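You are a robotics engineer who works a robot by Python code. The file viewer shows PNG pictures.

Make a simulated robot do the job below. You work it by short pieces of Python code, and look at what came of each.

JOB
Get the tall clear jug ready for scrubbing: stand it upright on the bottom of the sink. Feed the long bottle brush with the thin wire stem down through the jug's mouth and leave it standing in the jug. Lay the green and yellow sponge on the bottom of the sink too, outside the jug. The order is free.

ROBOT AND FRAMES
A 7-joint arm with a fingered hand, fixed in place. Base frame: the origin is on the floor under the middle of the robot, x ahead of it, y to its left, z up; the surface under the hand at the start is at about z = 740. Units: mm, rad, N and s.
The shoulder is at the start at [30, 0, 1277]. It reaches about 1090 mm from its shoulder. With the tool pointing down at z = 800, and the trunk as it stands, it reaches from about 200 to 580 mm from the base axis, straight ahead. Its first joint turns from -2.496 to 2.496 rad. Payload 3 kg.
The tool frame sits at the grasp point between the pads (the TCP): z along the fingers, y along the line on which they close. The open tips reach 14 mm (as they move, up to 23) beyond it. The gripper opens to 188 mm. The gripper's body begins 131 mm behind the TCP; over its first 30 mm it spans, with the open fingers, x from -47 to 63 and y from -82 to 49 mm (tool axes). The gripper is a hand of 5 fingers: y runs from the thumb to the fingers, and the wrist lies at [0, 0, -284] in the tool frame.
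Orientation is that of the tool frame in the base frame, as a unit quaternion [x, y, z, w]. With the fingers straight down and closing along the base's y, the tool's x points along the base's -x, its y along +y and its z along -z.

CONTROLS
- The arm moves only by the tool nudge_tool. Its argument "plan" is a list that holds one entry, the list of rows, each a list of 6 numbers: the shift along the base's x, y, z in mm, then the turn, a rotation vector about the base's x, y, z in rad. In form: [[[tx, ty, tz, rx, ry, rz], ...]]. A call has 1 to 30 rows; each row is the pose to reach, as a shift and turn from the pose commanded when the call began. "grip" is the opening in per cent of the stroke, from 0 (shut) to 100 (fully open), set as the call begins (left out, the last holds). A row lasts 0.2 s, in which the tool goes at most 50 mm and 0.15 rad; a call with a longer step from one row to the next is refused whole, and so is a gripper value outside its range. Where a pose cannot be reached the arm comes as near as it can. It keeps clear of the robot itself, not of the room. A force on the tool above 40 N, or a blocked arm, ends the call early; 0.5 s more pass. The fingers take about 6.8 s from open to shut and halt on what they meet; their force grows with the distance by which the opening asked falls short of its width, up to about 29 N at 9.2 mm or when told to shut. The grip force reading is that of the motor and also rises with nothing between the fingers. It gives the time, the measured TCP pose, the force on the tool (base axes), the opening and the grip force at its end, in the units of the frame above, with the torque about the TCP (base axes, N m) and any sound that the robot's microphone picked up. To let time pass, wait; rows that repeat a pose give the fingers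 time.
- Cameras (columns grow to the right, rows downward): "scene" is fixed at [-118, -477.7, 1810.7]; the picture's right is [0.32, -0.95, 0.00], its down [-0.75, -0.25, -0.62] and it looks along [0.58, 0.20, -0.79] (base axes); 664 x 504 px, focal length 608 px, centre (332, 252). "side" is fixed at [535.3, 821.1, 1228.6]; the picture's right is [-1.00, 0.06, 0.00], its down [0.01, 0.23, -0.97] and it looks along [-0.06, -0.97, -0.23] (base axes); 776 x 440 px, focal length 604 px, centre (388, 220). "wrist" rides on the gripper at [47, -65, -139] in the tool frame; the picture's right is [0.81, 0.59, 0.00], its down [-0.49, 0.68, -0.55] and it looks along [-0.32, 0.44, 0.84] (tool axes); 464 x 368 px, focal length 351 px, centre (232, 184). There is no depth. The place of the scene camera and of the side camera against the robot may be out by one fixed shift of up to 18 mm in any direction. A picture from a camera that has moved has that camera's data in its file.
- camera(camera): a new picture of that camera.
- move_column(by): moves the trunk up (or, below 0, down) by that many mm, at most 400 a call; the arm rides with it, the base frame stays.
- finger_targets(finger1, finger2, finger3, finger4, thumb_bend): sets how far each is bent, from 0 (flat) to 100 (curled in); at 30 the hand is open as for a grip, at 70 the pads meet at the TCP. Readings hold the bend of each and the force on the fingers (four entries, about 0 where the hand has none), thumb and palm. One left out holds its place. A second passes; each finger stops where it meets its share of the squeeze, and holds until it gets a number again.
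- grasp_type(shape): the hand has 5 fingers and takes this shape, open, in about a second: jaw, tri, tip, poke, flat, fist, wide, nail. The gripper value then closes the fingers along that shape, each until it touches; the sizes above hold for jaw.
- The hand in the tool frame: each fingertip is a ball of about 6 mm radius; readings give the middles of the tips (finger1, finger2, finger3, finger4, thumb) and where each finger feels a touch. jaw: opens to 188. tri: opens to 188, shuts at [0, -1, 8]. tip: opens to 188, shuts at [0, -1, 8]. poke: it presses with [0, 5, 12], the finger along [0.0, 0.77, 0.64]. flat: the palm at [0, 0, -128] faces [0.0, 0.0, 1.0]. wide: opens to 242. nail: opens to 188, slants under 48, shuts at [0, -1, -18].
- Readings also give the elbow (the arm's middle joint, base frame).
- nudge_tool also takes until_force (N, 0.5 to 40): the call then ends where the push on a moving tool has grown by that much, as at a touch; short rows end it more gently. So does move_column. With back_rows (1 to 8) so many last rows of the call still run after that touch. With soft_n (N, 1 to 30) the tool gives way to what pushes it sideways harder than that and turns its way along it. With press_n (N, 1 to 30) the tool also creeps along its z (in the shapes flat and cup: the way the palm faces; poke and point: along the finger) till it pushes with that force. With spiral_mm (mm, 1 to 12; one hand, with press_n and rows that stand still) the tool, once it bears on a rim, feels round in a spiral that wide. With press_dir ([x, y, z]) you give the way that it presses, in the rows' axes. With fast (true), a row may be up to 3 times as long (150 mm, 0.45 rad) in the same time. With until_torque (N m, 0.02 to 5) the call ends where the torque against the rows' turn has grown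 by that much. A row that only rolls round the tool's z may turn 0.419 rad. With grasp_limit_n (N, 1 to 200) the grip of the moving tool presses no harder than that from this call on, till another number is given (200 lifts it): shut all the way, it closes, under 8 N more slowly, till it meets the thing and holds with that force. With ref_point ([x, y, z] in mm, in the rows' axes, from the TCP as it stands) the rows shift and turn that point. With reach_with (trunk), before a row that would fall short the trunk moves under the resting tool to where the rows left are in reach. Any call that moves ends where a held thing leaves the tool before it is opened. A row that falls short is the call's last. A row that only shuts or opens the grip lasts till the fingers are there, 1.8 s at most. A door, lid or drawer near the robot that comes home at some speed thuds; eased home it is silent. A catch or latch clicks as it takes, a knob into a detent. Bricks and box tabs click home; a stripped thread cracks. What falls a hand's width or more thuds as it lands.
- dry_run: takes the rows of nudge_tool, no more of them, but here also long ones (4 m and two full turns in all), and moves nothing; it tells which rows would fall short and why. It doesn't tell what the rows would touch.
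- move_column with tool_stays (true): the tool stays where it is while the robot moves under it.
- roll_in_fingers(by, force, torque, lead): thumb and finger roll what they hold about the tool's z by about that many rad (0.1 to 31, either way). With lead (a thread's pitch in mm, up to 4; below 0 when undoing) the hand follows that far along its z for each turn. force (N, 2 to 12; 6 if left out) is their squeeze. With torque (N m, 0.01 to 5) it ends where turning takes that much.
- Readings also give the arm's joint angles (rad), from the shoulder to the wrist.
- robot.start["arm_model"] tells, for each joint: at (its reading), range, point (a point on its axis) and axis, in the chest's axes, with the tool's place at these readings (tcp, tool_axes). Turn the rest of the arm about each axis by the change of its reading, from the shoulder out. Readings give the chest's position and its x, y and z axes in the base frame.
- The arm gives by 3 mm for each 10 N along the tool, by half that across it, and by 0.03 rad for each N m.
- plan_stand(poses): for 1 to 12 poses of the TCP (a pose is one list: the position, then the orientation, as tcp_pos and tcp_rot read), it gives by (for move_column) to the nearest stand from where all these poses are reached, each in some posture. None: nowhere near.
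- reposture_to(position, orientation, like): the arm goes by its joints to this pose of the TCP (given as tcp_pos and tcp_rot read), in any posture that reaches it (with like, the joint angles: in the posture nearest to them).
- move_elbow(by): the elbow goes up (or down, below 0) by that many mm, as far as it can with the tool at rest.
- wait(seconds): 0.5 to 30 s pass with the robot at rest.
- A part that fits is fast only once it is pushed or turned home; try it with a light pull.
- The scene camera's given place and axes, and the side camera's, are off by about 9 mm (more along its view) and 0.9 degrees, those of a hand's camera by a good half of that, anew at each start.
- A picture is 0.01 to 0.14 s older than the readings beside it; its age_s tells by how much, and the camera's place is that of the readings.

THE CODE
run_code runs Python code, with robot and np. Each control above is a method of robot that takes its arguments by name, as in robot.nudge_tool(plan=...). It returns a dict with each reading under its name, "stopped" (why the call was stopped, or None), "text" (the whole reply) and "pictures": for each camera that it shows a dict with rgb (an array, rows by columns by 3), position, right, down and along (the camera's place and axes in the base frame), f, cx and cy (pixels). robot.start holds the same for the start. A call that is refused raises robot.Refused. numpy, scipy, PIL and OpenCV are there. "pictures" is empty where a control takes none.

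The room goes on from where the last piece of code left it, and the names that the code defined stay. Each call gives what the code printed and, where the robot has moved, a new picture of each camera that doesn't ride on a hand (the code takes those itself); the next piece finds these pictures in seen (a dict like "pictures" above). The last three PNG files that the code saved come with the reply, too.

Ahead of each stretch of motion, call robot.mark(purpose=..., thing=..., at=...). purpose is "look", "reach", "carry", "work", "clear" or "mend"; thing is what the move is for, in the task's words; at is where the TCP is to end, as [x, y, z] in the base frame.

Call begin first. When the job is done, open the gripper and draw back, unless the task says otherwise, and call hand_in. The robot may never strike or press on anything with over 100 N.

Request:
begin()

```text
The code runs in /workdir/runs/start0.
clock: 0.0
tcp_pos: [465.8, 92.7, 1131.4]
tcp_rot: [0.0, 1.0, 0.001, 0.0]
ft_force: [1.1, 0.8, -0.2]
ft_torque: [0.02, 0.02, 0.03]
gripper_width: 188.1
gripper_force: 0.1
shape: jaw
bend: [30.0, 30.0, 30.0, 30.0, 30.0]
finger forces: [0.0, 0.0, 0.0, 0.1, 0.0, 0.0]
fingertips: [[94.9, -30.9, 8.7], [59.0, 80.2, 8.3], [-59.1, 81.0, 7.8], [-94.8, -30.8, 8.2], [-0.5, -100.3, 7.6]]
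joint angles: [-0.276, 0.23, 0.087, 0.435, -0.206, 0.239, -1.251]
elbow: [352.6, 54.9, 1614.6]
trunk travel left (down, up): [-386.0, 104.0]
chest position: [0.4, 0.8, 1362.9]
chest axes: [[1.0, 0.0004, 0.0], [-0.0004, 1.0, 0.0], [0.0, 0.0, 1.0]]
at 0 s; pictures: scene, side
```

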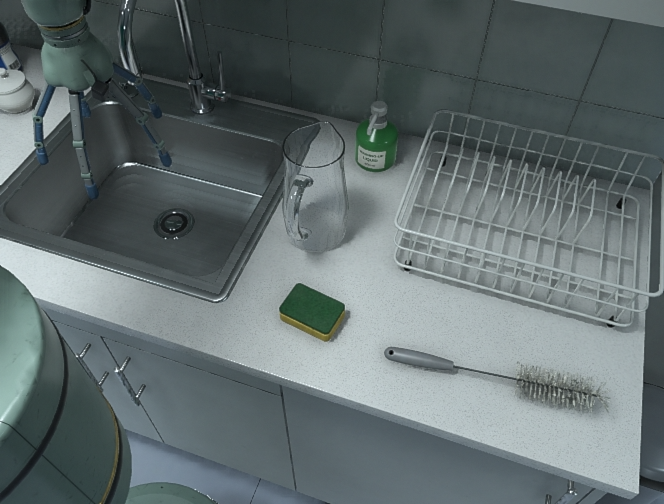

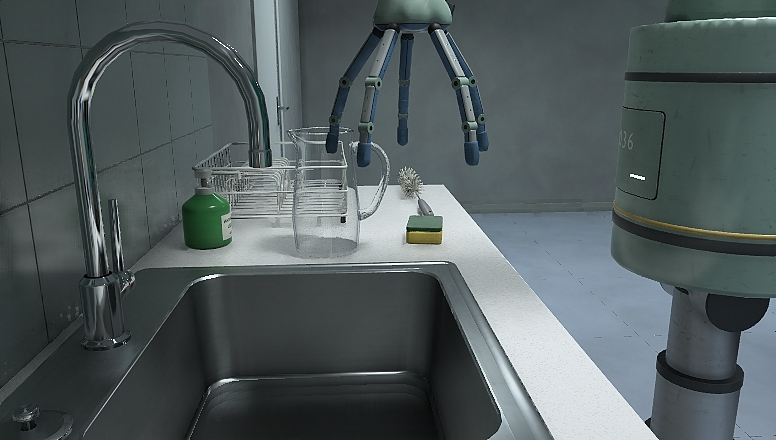

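```python
from PIL import Image
import json
s=robot.start
print(s.keys())
for k,v in s.items():
    if k not in('pictures',): print(k,v)
for n,p in s['pictures'].items():
    print(n,{k:(v if k!='rgb' else v.shape) for k,v in p.items()})
def up(p,name,box=None,sc=2):
    im=Image.fromarray(np.asarray(p['rgb']).astype(np.uint8))
    if box: im=im.crop(box)
    im=im.resize((int(im.width*sc),int(im.height*sc)),Image.LANCZOS); im.save(name)
up(s['pictures']['scene'],'a.png',None,2.2)
up(s['pictures']['side'],'b.png',None,2)
w=robot.camera(camera='wrist')
pw=w['pictures']['wrist']
print({k:(v if k!='rgb' else v.shape) for k,v in pw.items()})
up(pw,'c.png',None,2)
```

```text
dict_keys(['stopped', 'text', 'clock', 'tcp_pos', 'tcp_rot', 'ft_force', 'ft_torque', 'gripper_width', 'gripper_force', 'shape', 'bend', 'finger forces', 'fingertips', 'joint angles', 'elbow', 'trunk travel left (down, up)', 'chest position', 'chest axes', 'pictures', 'arm_model'])
stopped None
text clock: 0.0
tcp_pos: [465.8, 92.7, 1131.4]
tcp_rot: [0.0, 1.0, 0.001, 0.0]
ft_force: [1.1, 0.8, -0.2]
ft_torque: [0.02, 0.02, 0.03]
gripper_width: 188.1
gripper_force: 0.1
shape: jaw
bend: [30.0, 30.0, 30.0, 30.0, 30.0]
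finger forces: [0.0, 0.0, 0.0, 0.1, 0.0, 0.0]
fingertips: [[94.9, -30.9, 8.7], [59.0, 80.2, 8.3], [-59.1, 81.0, 7.8], [-94.8, -30.8, 8.2], [-0.5, -100.3, 7.6]]
joint angles: [-0.276, 0.23, 0.087, 0.435, -0.206, 0.239, -1.251]
elbow: [352.6, 54.9, 1614.6]
trunk travel left (down, up): [-386.0, 104.0]
chest position: [0.4, 0.8, 1362.9]
chest axes: [[1.0, 0.0004, 0.0], [-0.0004, 1.0, 0.0], [0.0, 0.0, 1.0]]
clock 0.0
tcp_pos [465.8, 92.7, 1131.4]
tcp_rot [0.0, 1.0, 0.001, 0.0]
ft_force [1.1, 0.8, -0.2]
ft_torque [0.02, 0.02, 0.03]
gripper_width 188.1
gripper_force 0.1
shape jaw
bend [30.0, 30.0, 30.0, 30.0, 30.0]
finger forces [0.0, 0.0, 0.0, 0.1, 0.0, 0.0]
fingertips [[94.9, -30.9, 8.7], [59.0, 80.2, 8.3], [-59.1, 81.0, 7.8], [-94.8, -30.8, 8.2], [-0.5, -100.3, 7.6]]
joint angles [-0.276, 0.23, 0.087, 0.435, -0.206, 0.239, -1.251]
elbow [352.6, 54.9, 1614.6]
trunk travel left (down, up) [-386.0, 104.0]
chest position [0.4, 0.8, 1362.9]
chest axes [[1.0, 0.0004, 0.0], [-0.0004, 1.0, 0.0], [0.0, 0.0, 1.0]]
arm_model {'at': [-0.27506, 0.22951, 0.08762, 0.43511, -0.20612, 0.23841, -1.25227], 'range': [[-2.46091, 2.46091], [-0.41888, 0.64577], [-0.62832, 0.62832], [-0.29671, 0.64577], [-2.86234, 2.86234], [-0.68068, 0.68068], [-3.00197, 3.00197]], 'point': [[30.0, 0.0, -85.0], [69.1, 11.0, 113.4], [144.6, 26.8, 206.8], [352.2, 54.5, 253.6], [390.0, 67.0, 207.8], [465.1, 91.9, 52.5], [465.1, 91.9, -7.5]], 'axis': [[0.0, 0.0, -1.0], [-0.8146, 2.8873, 0.0], [1.4862, 0.4193, -1.271], [-0.6427, 3.9111, 0.5388], [0.6227, 0.2063, -0.7548], [-0.9421, 2.8482, 0.0013], [-0.0001, 0.0004, -1.0]], 'slides': [False, False, False, False, False, False, False], 'tcp': [465.1, 92.0, -231.3], 'tool_axes': [[-1.0, -0.0009, 0.0001], [-0.0009, 1.0, 0.0004], [-0.0001, 0.0004, -1.0]]}
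scene {'position': array([-118. , -477.7, 1810.7]), 'right': array([ 0.3184, -0.9479,  0.    ]), 'down': array([-0.747 , -0.2509, -0.6157]), 'along': array([ 0.5836,  0.1961, -0.788 ]), 'f': 608.3, 'cx': 332.0, 'cy': 252.0, 'age_s': 0.108, 'rgb': (504, 664, 3)}
wrist {'position': array([ 417.4,   27.1, 1269.1]), 'right': array([-8.108e-01,  5.854e-01,  2.000e-04]), 'down': array([0.4907, 0.6795, 0.5454]), 'along': array([ 0.3191,  0.4423, -0.8382]), 'f': 351.1, 'cx': 232.0, 'cy': 184.0, 'age_s': 0.107, 'rgb': (368, 464, 3)}
side {'position': array([ 535.3,  821.1, 1228.6]), 'right': array([-0.9984,  0.0567,  0.    ]), 'down': array([ 0.0133,  0.234 , -0.9721]), 'along': array([-0.0551, -0.9706, -0.2344]), 'f': 604.4, 'cx': 388.0, 'cy': 220.0, 'age_s': 0.095, 'rgb': (440, 776, 3)}
{'position': array([ 417.4,   27.1, 1269.1]), 'right': array([-8.108e-01,  5.854e-01,  2.000e-04]), 'down': array([0.4907, 0.6795, 0.5454]), 'along': array([ 0.3191,  0.4423, -0.8382]), 'f': 351.1, 'cx': 232.0, 'cy': 184.0, 'age_s': 0.107, 'rgb': (368, 464, 3)}
at 0 s; pictures: a.png, b.png, c.png
```

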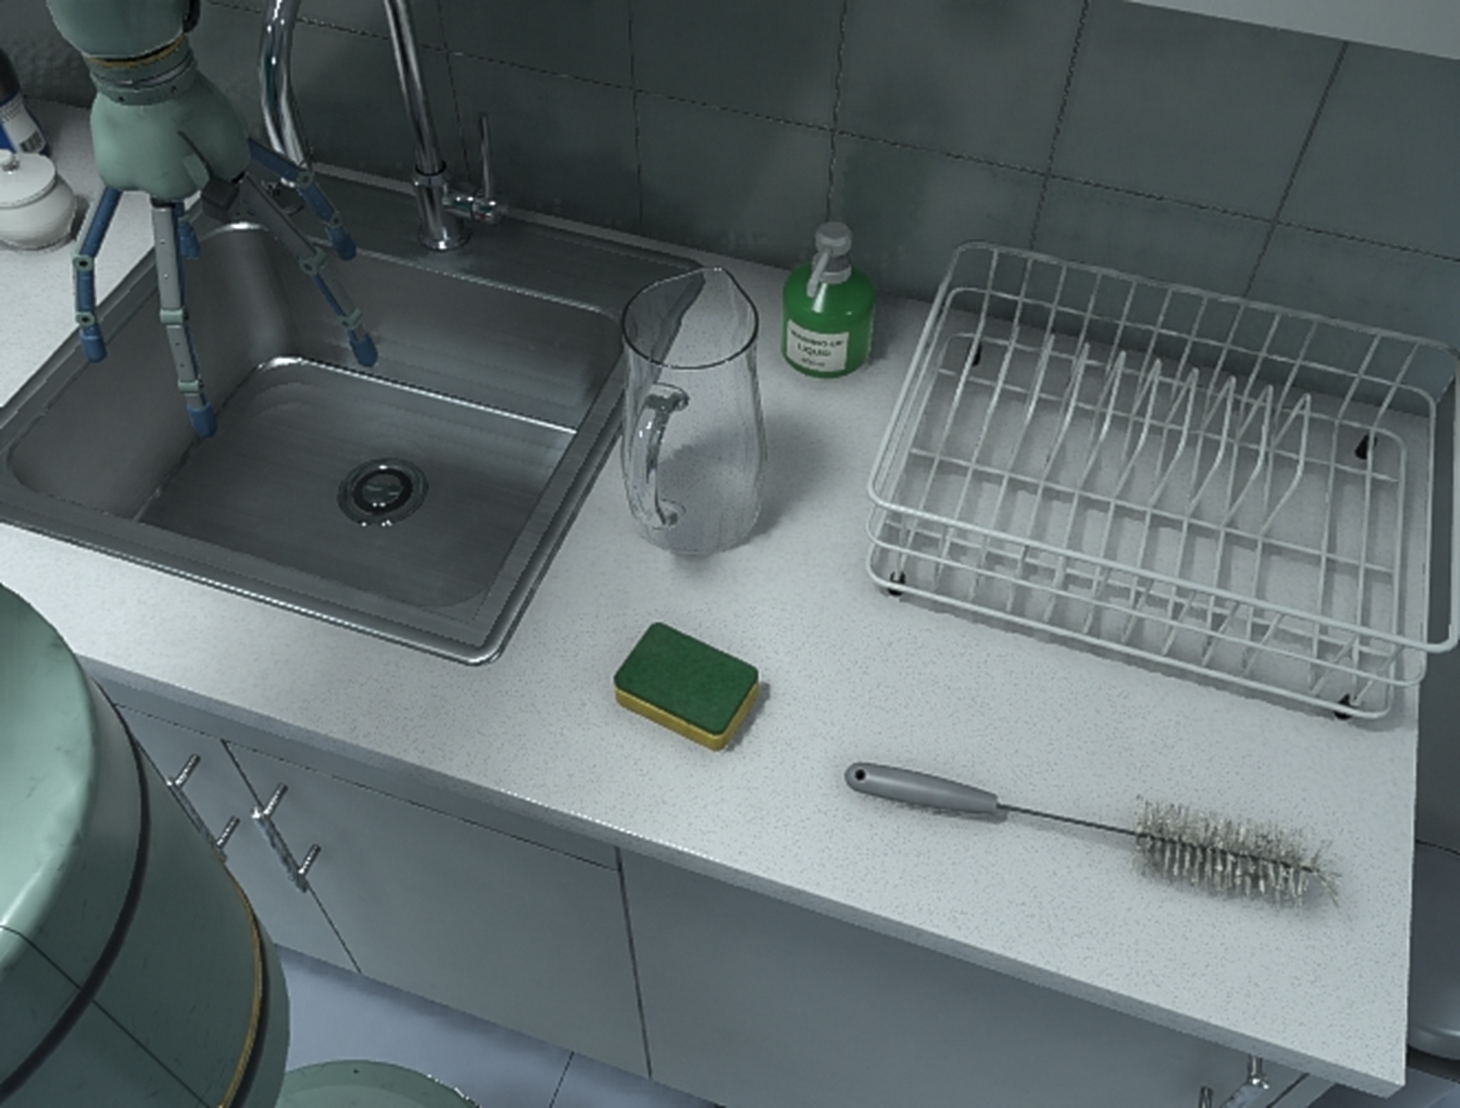

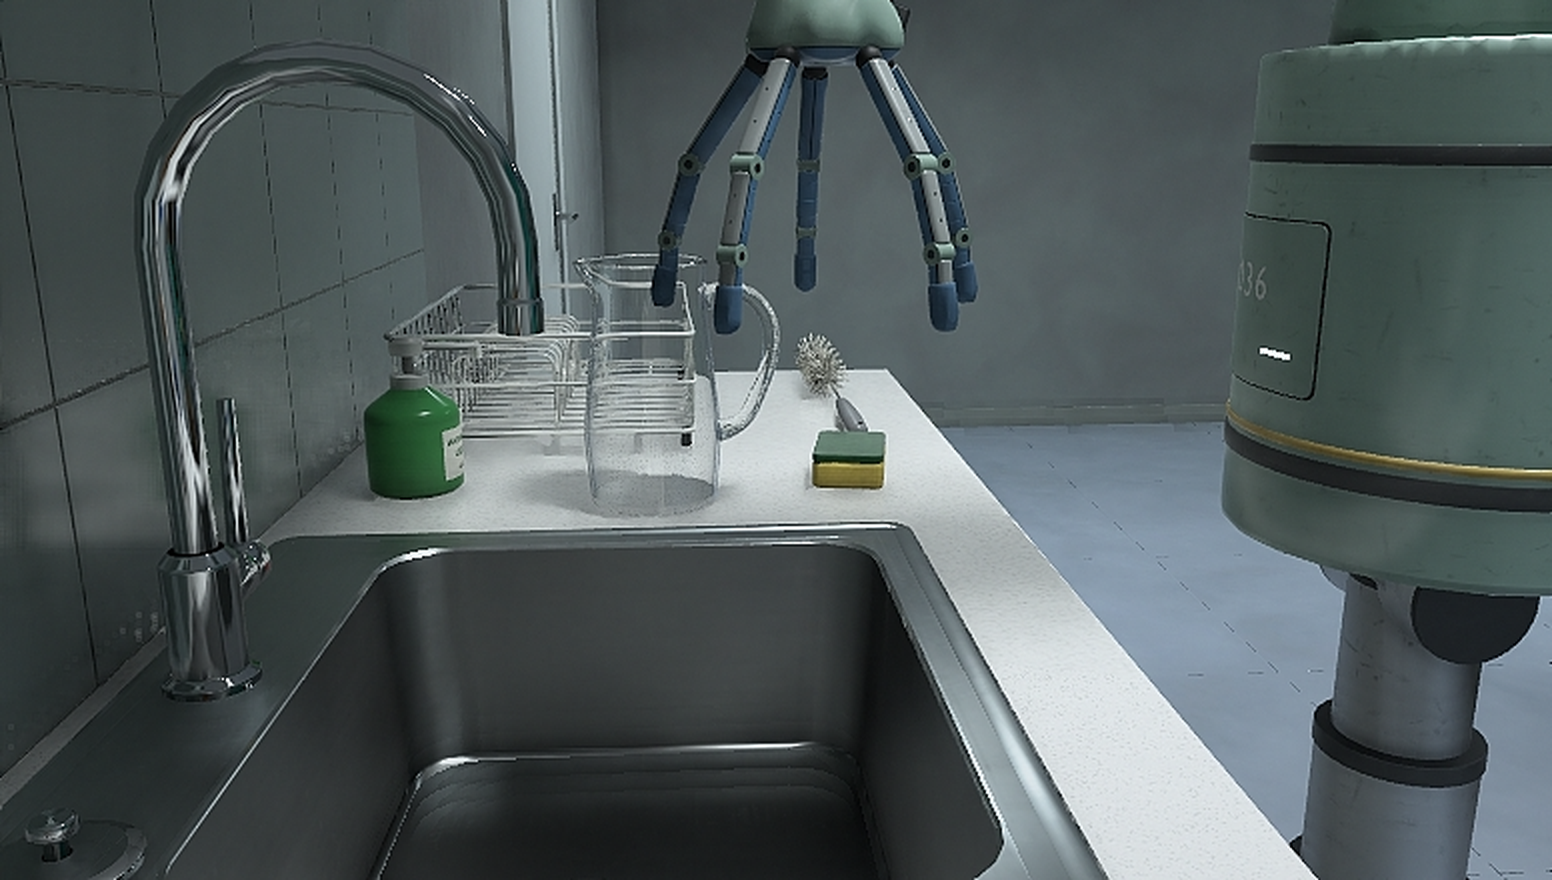

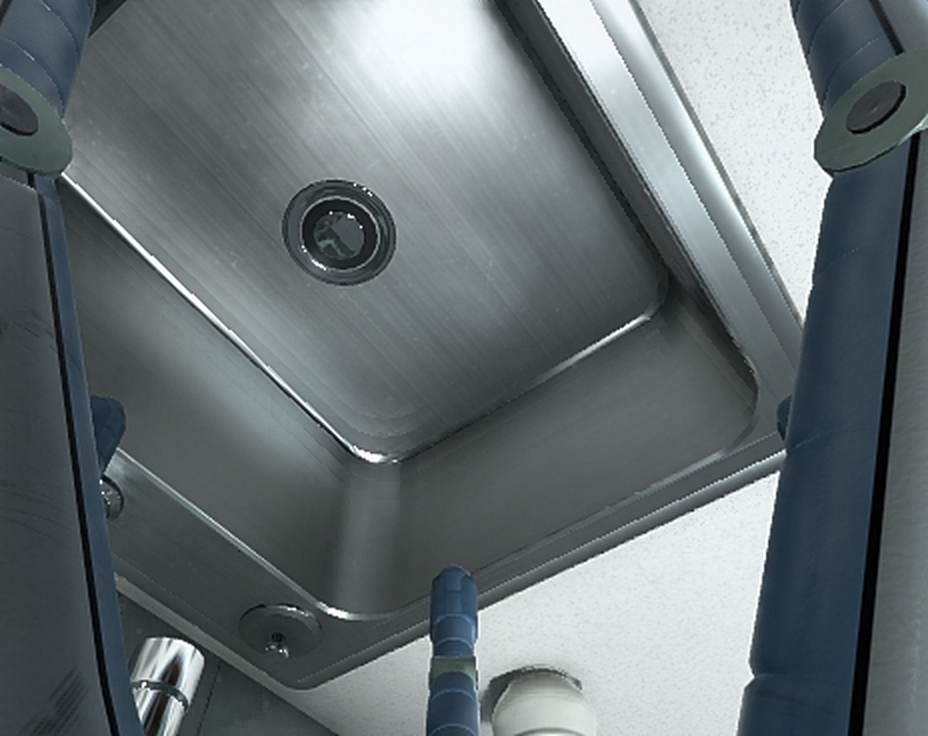

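```python
from scipy.spatial.transform import Rotation as Rot
from PIL import ImageDraw
P0=s['pictures']; P0w=pw
def proj(p,X):
    d=np.asarray(X,float)-p['position']; z=d@p['along']
    return np.array([p['cx']+p['f']*(d@p['right'])/z, p['cy']+p['f']*(d@p['down'])/z])
def ray(p,u,v):
    d=p['along']+p['right']*(u-p['cx'])/p['f']+p['down']*(v-p['cy'])/p['f']; return d/np.linalg.norm(d)
def onz(p,u,v,z):
    d=ray(p,u,v); return p['position']+d*(z-p['position'][2])/d[2]
def tri(*obs):
    A=np.zeros((3,3));b=np.zeros(3)
    for p,u,v in obs:
        d=ray(p,u,v);M=np.eye(3)-np.outer(d,d);A+=M;b+=M@p['position']
    X=np.linalg.solve(A,b)
    return X,[np.round(proj(p,X)-[u,v],1) for p,u,v in obs]
def tips(r):
    R=Rot.from_quat(r['tcp_rot']); return R.apply(np.array(r['fingertips']))+np.array(r['tcp_pos'])
def crop(p,name,box,sc,pts=(),step=10,lines=()):
    im=Image.fromarray(np.asarray(p['rgb']).astype(np.uint8)).crop(box)
    im=im.resize((int(im.width*sc),int(im.height*sc)),Image.BICUBIC)
    d=ImageDraw.Draw(im)
    if step:
      for u in range((box[0]//step+1)*step,box[2],step):
        d.line([((u-box[0])*sc,0),((u-box[0])*sc,8)],fill=(255,255,0)); d.text(((u-box[0])*sc-8,9),str(u),fill=(255,255,0))
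      for v in range((box[1]//step+1)*step,box[3],step):
        d.line([(0,(v-box[1])*sc),(8,(v-box[1])*sc)],fill=(255,255,0)); d.text((10,(v-box[1])*sc-5),str(v),fill=(255,255,0))
    for X in pts:
        u,v=proj(p,X); x,y=(u-box[0])*sc,(v-box[1])*sc
        d.ellipse([x-2,y-2,x+2,y+2],fill=(255,0,0))
    for L in lines:
        q=[tuple((proj(p,X)-box[:2])*sc) for X in L]; d.line(q,fill=(255,0,0),width=1)
    im.save(name)
T=tips(s);print(T)
crop(P0['scene'],'a.png',(0,60,220,240),6,T)
crop(P0['side'],'b.png',(270,90,510,270),6,T)
crop(P0['scene'],'c.png',(250,100,400,350),5,T)
for t in T: print(proj(P0['scene'],t),proj(P0['side'],t),proj(pw,t))
```

```text
[[ 370.9          61.81746178 1122.63821746]
 [ 406.8         172.91643958 1123.26041644]
 [ 524.9         173.71543798 1123.76201544]
 [ 560.6          61.91646158 1123.13841646]
 [ 466.3          -7.58459942 1123.5994154 ]]
[100.13982446 201.85749829] [482.93888231 159.74218996] [397.17117242 -41.2936261 ]
[ 51.64283423 169.68751063] [471.71661806 173.37507334] [411.85617066 211.45906351]
[ 91.54667905 123.41406985] [363.65437558 174.02174715] [229.8369172  300.15984936]
[159.8022903  124.36997835] [333.69292564 160.53452521] [ 48.7280817  211.40551717]
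[169.98516205 170.00295222] [403.89734912 152.67556328] [ 59.69381588 -42.73542953]
at 0 s; pictures: a.png, b.png, c.png
```

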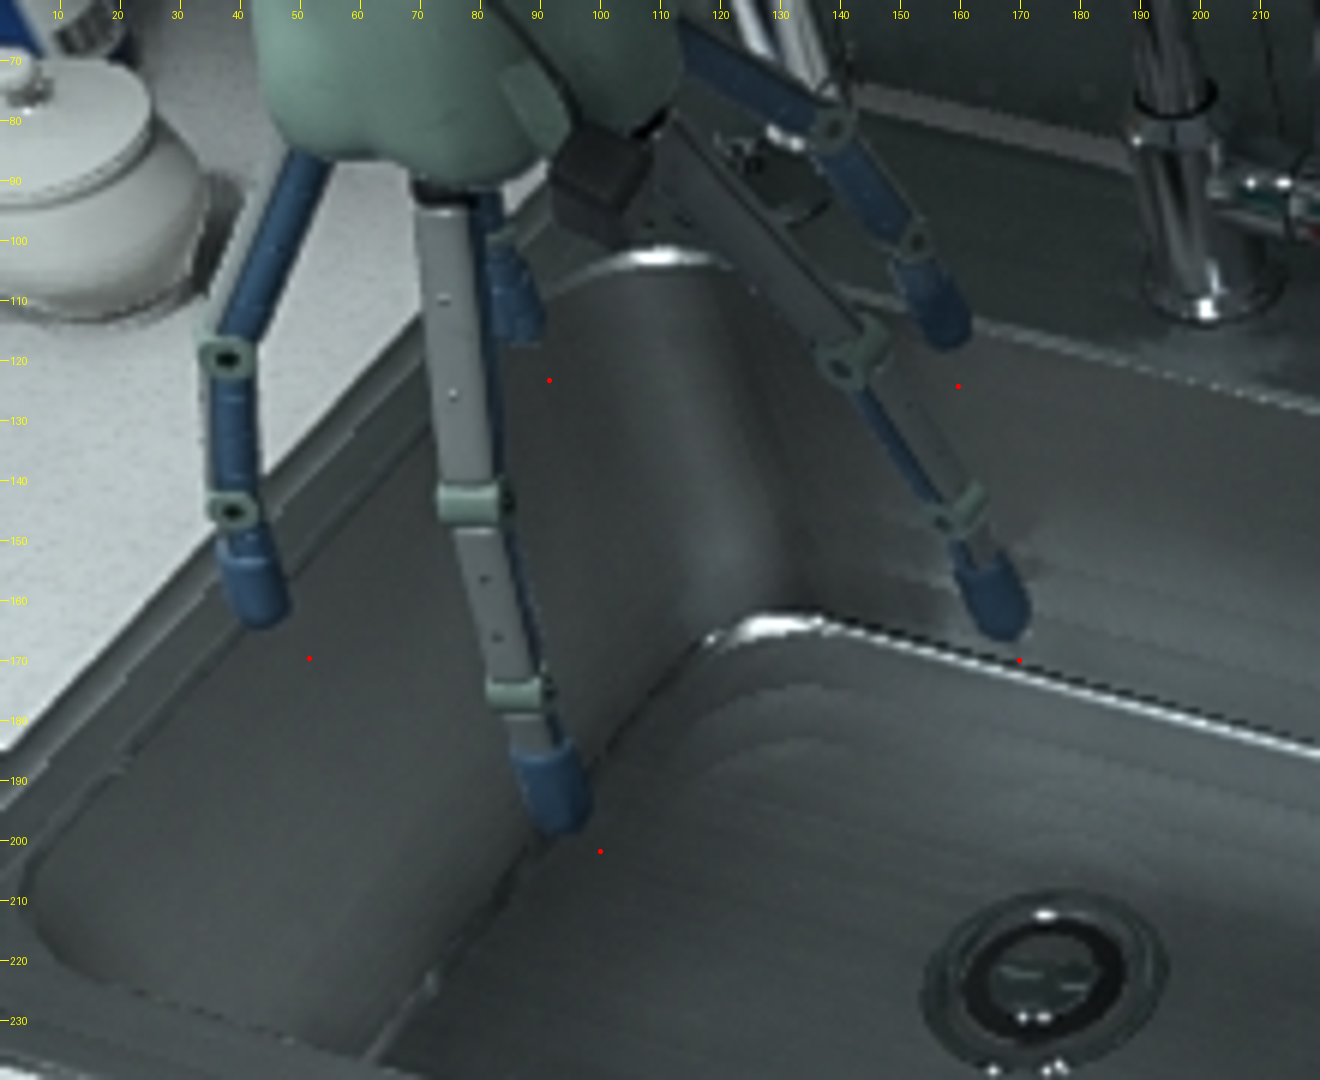

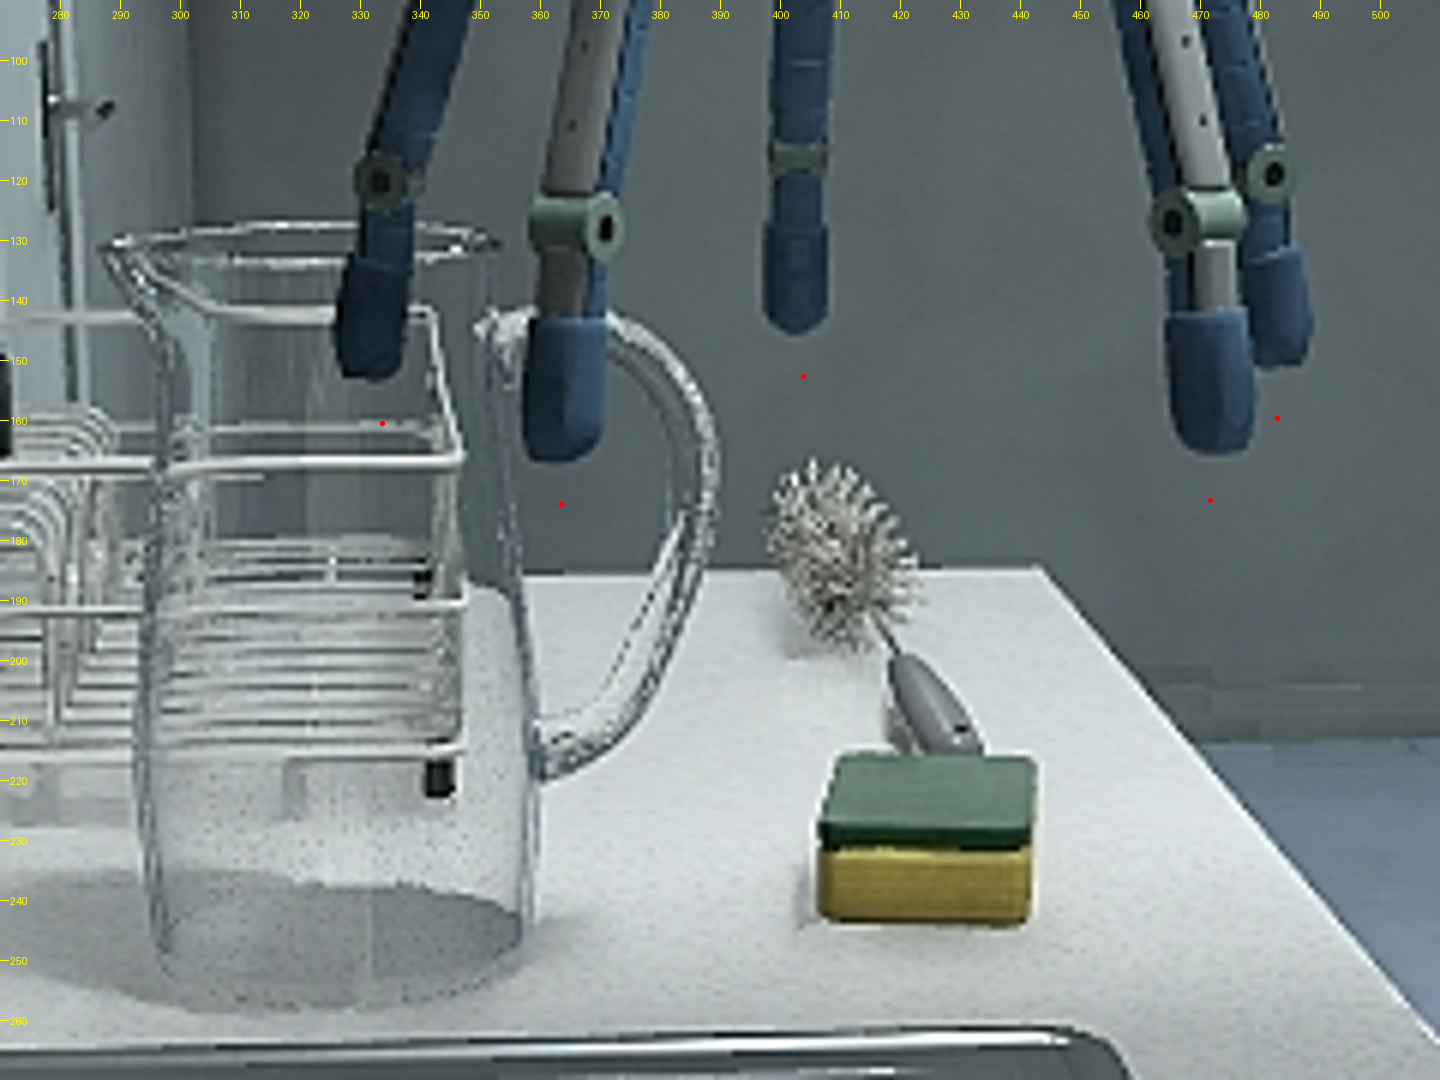

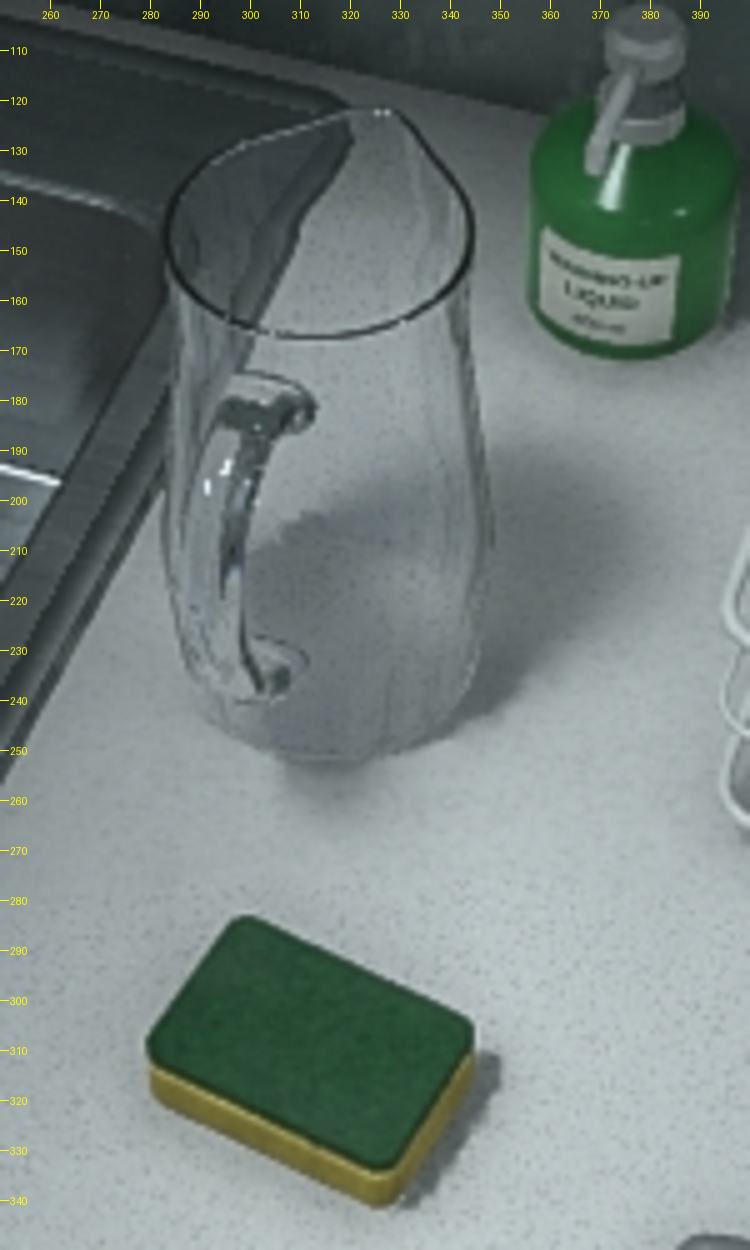

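```python
crop(P0['scene'],'a.png',(370,230,664,504),5)
crop(P0['side'],'b.png',(0,130,290,440),4,step=20)
crop(P0['scene'],'c.png',(100,0,340,180),6)
```

```text
at 0 s; pictures: a.png, b.png, c.png
```

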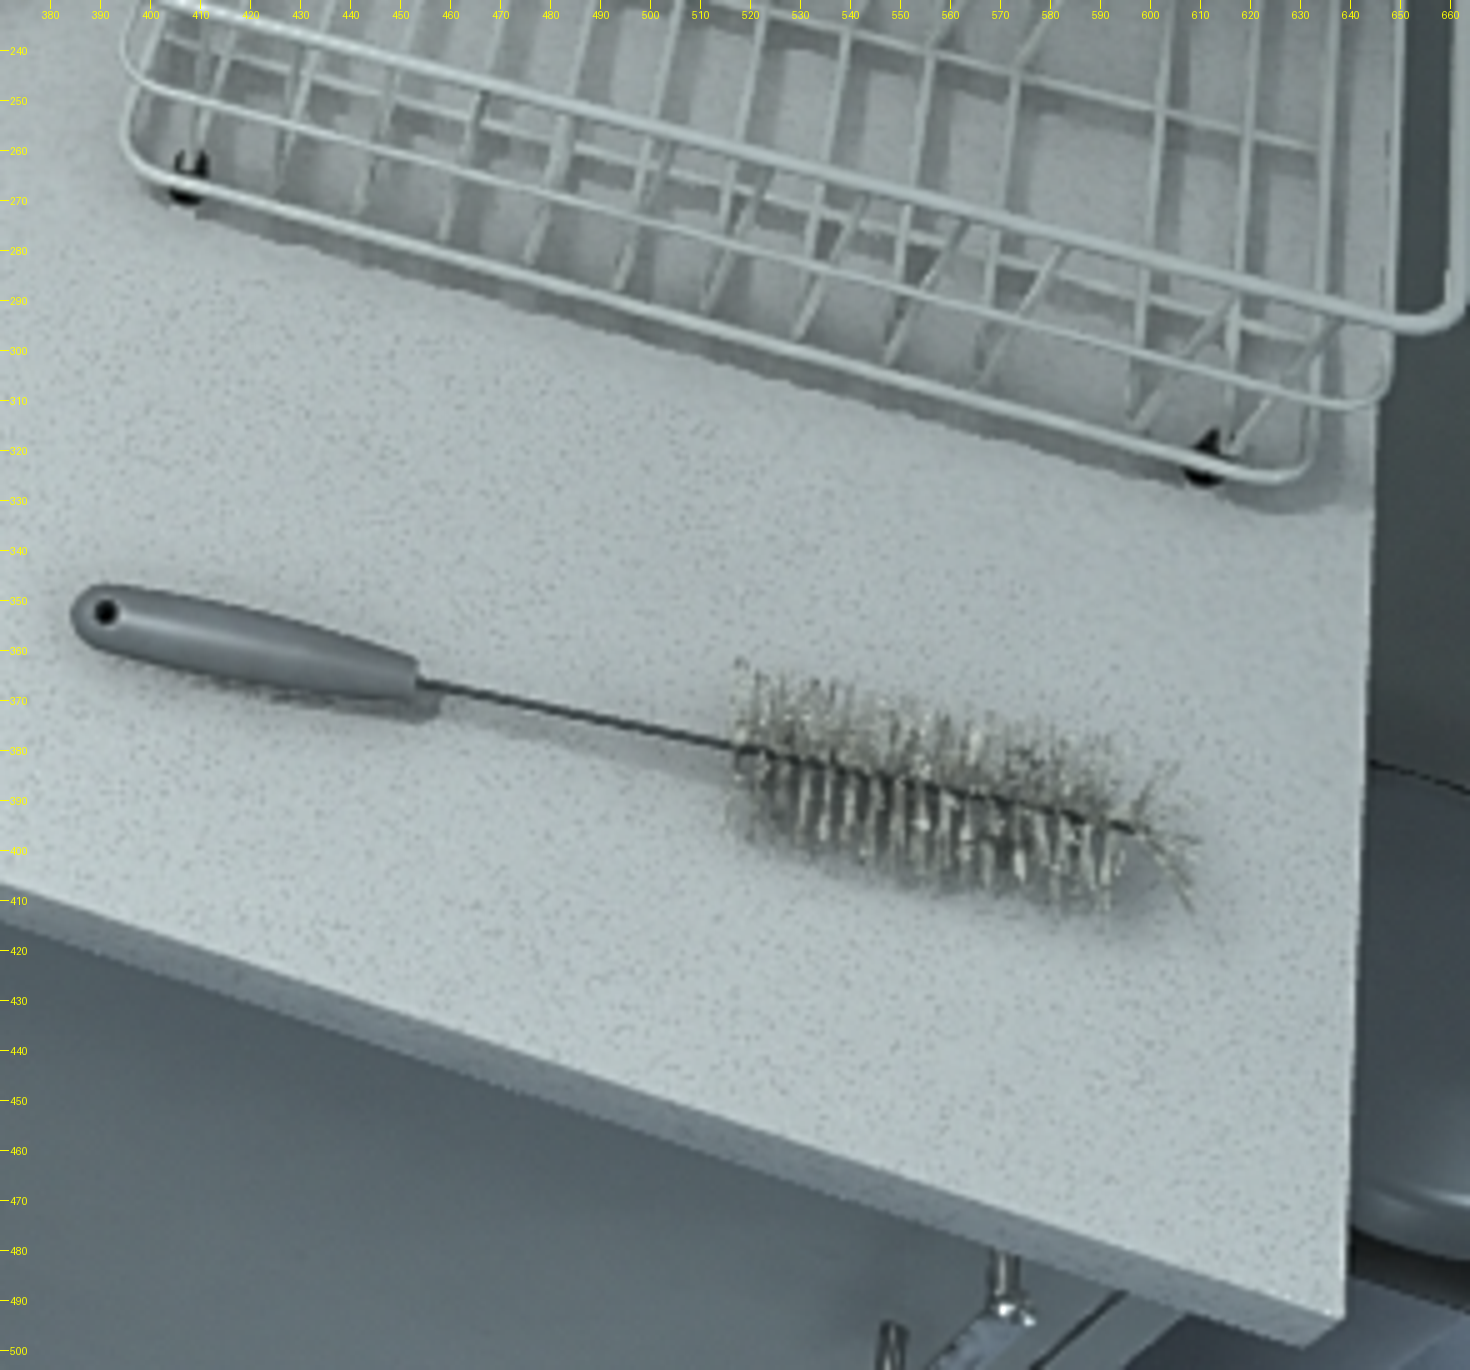

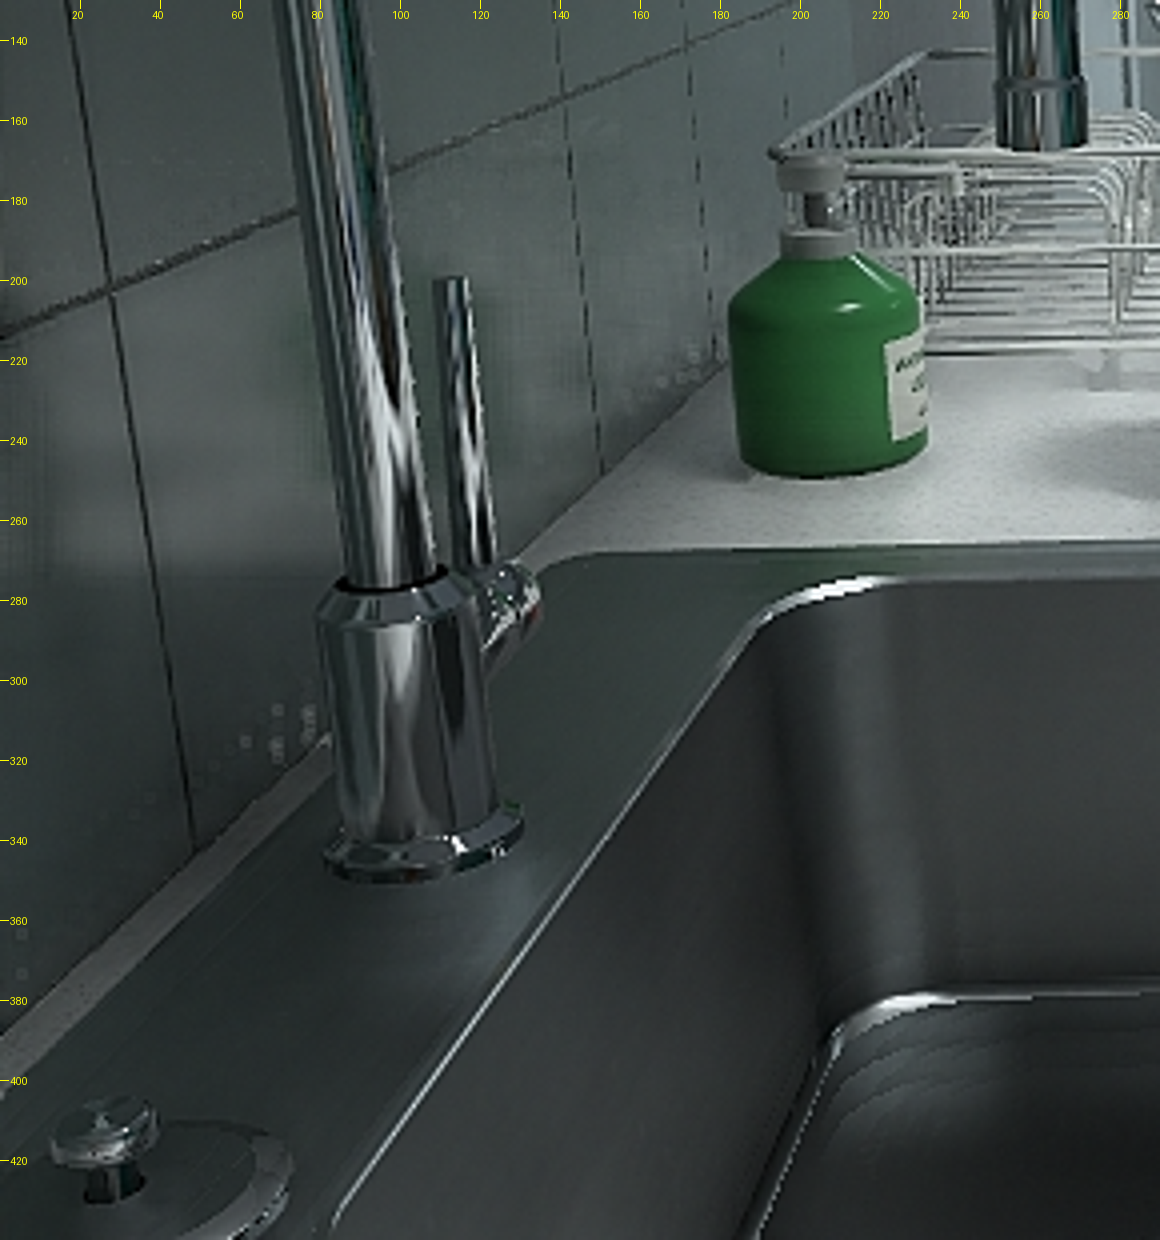

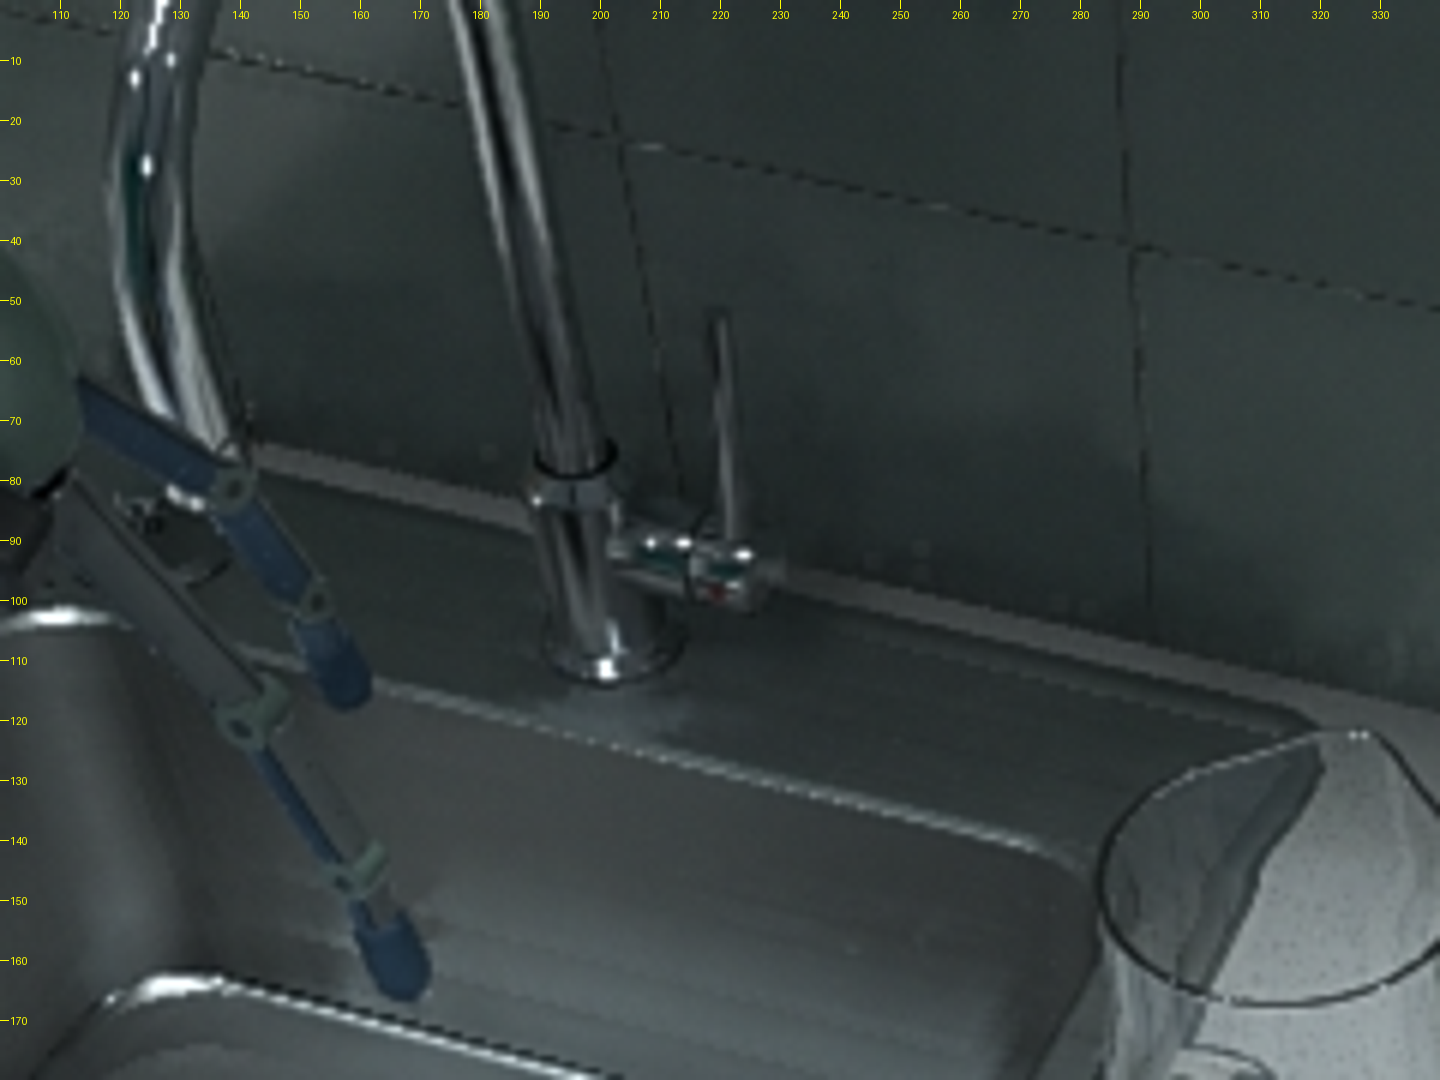

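```python
crop(P0['scene'],'a.png',(0,140,300,350),5)
crop(P0['side'],'b.png',(380,170,680,440),4,step=20)
crop(pw,'c.png',(0,0,464,368),3,step=20)
```

```text
at 0 s; pictures: a.png, b.png, c.png
```

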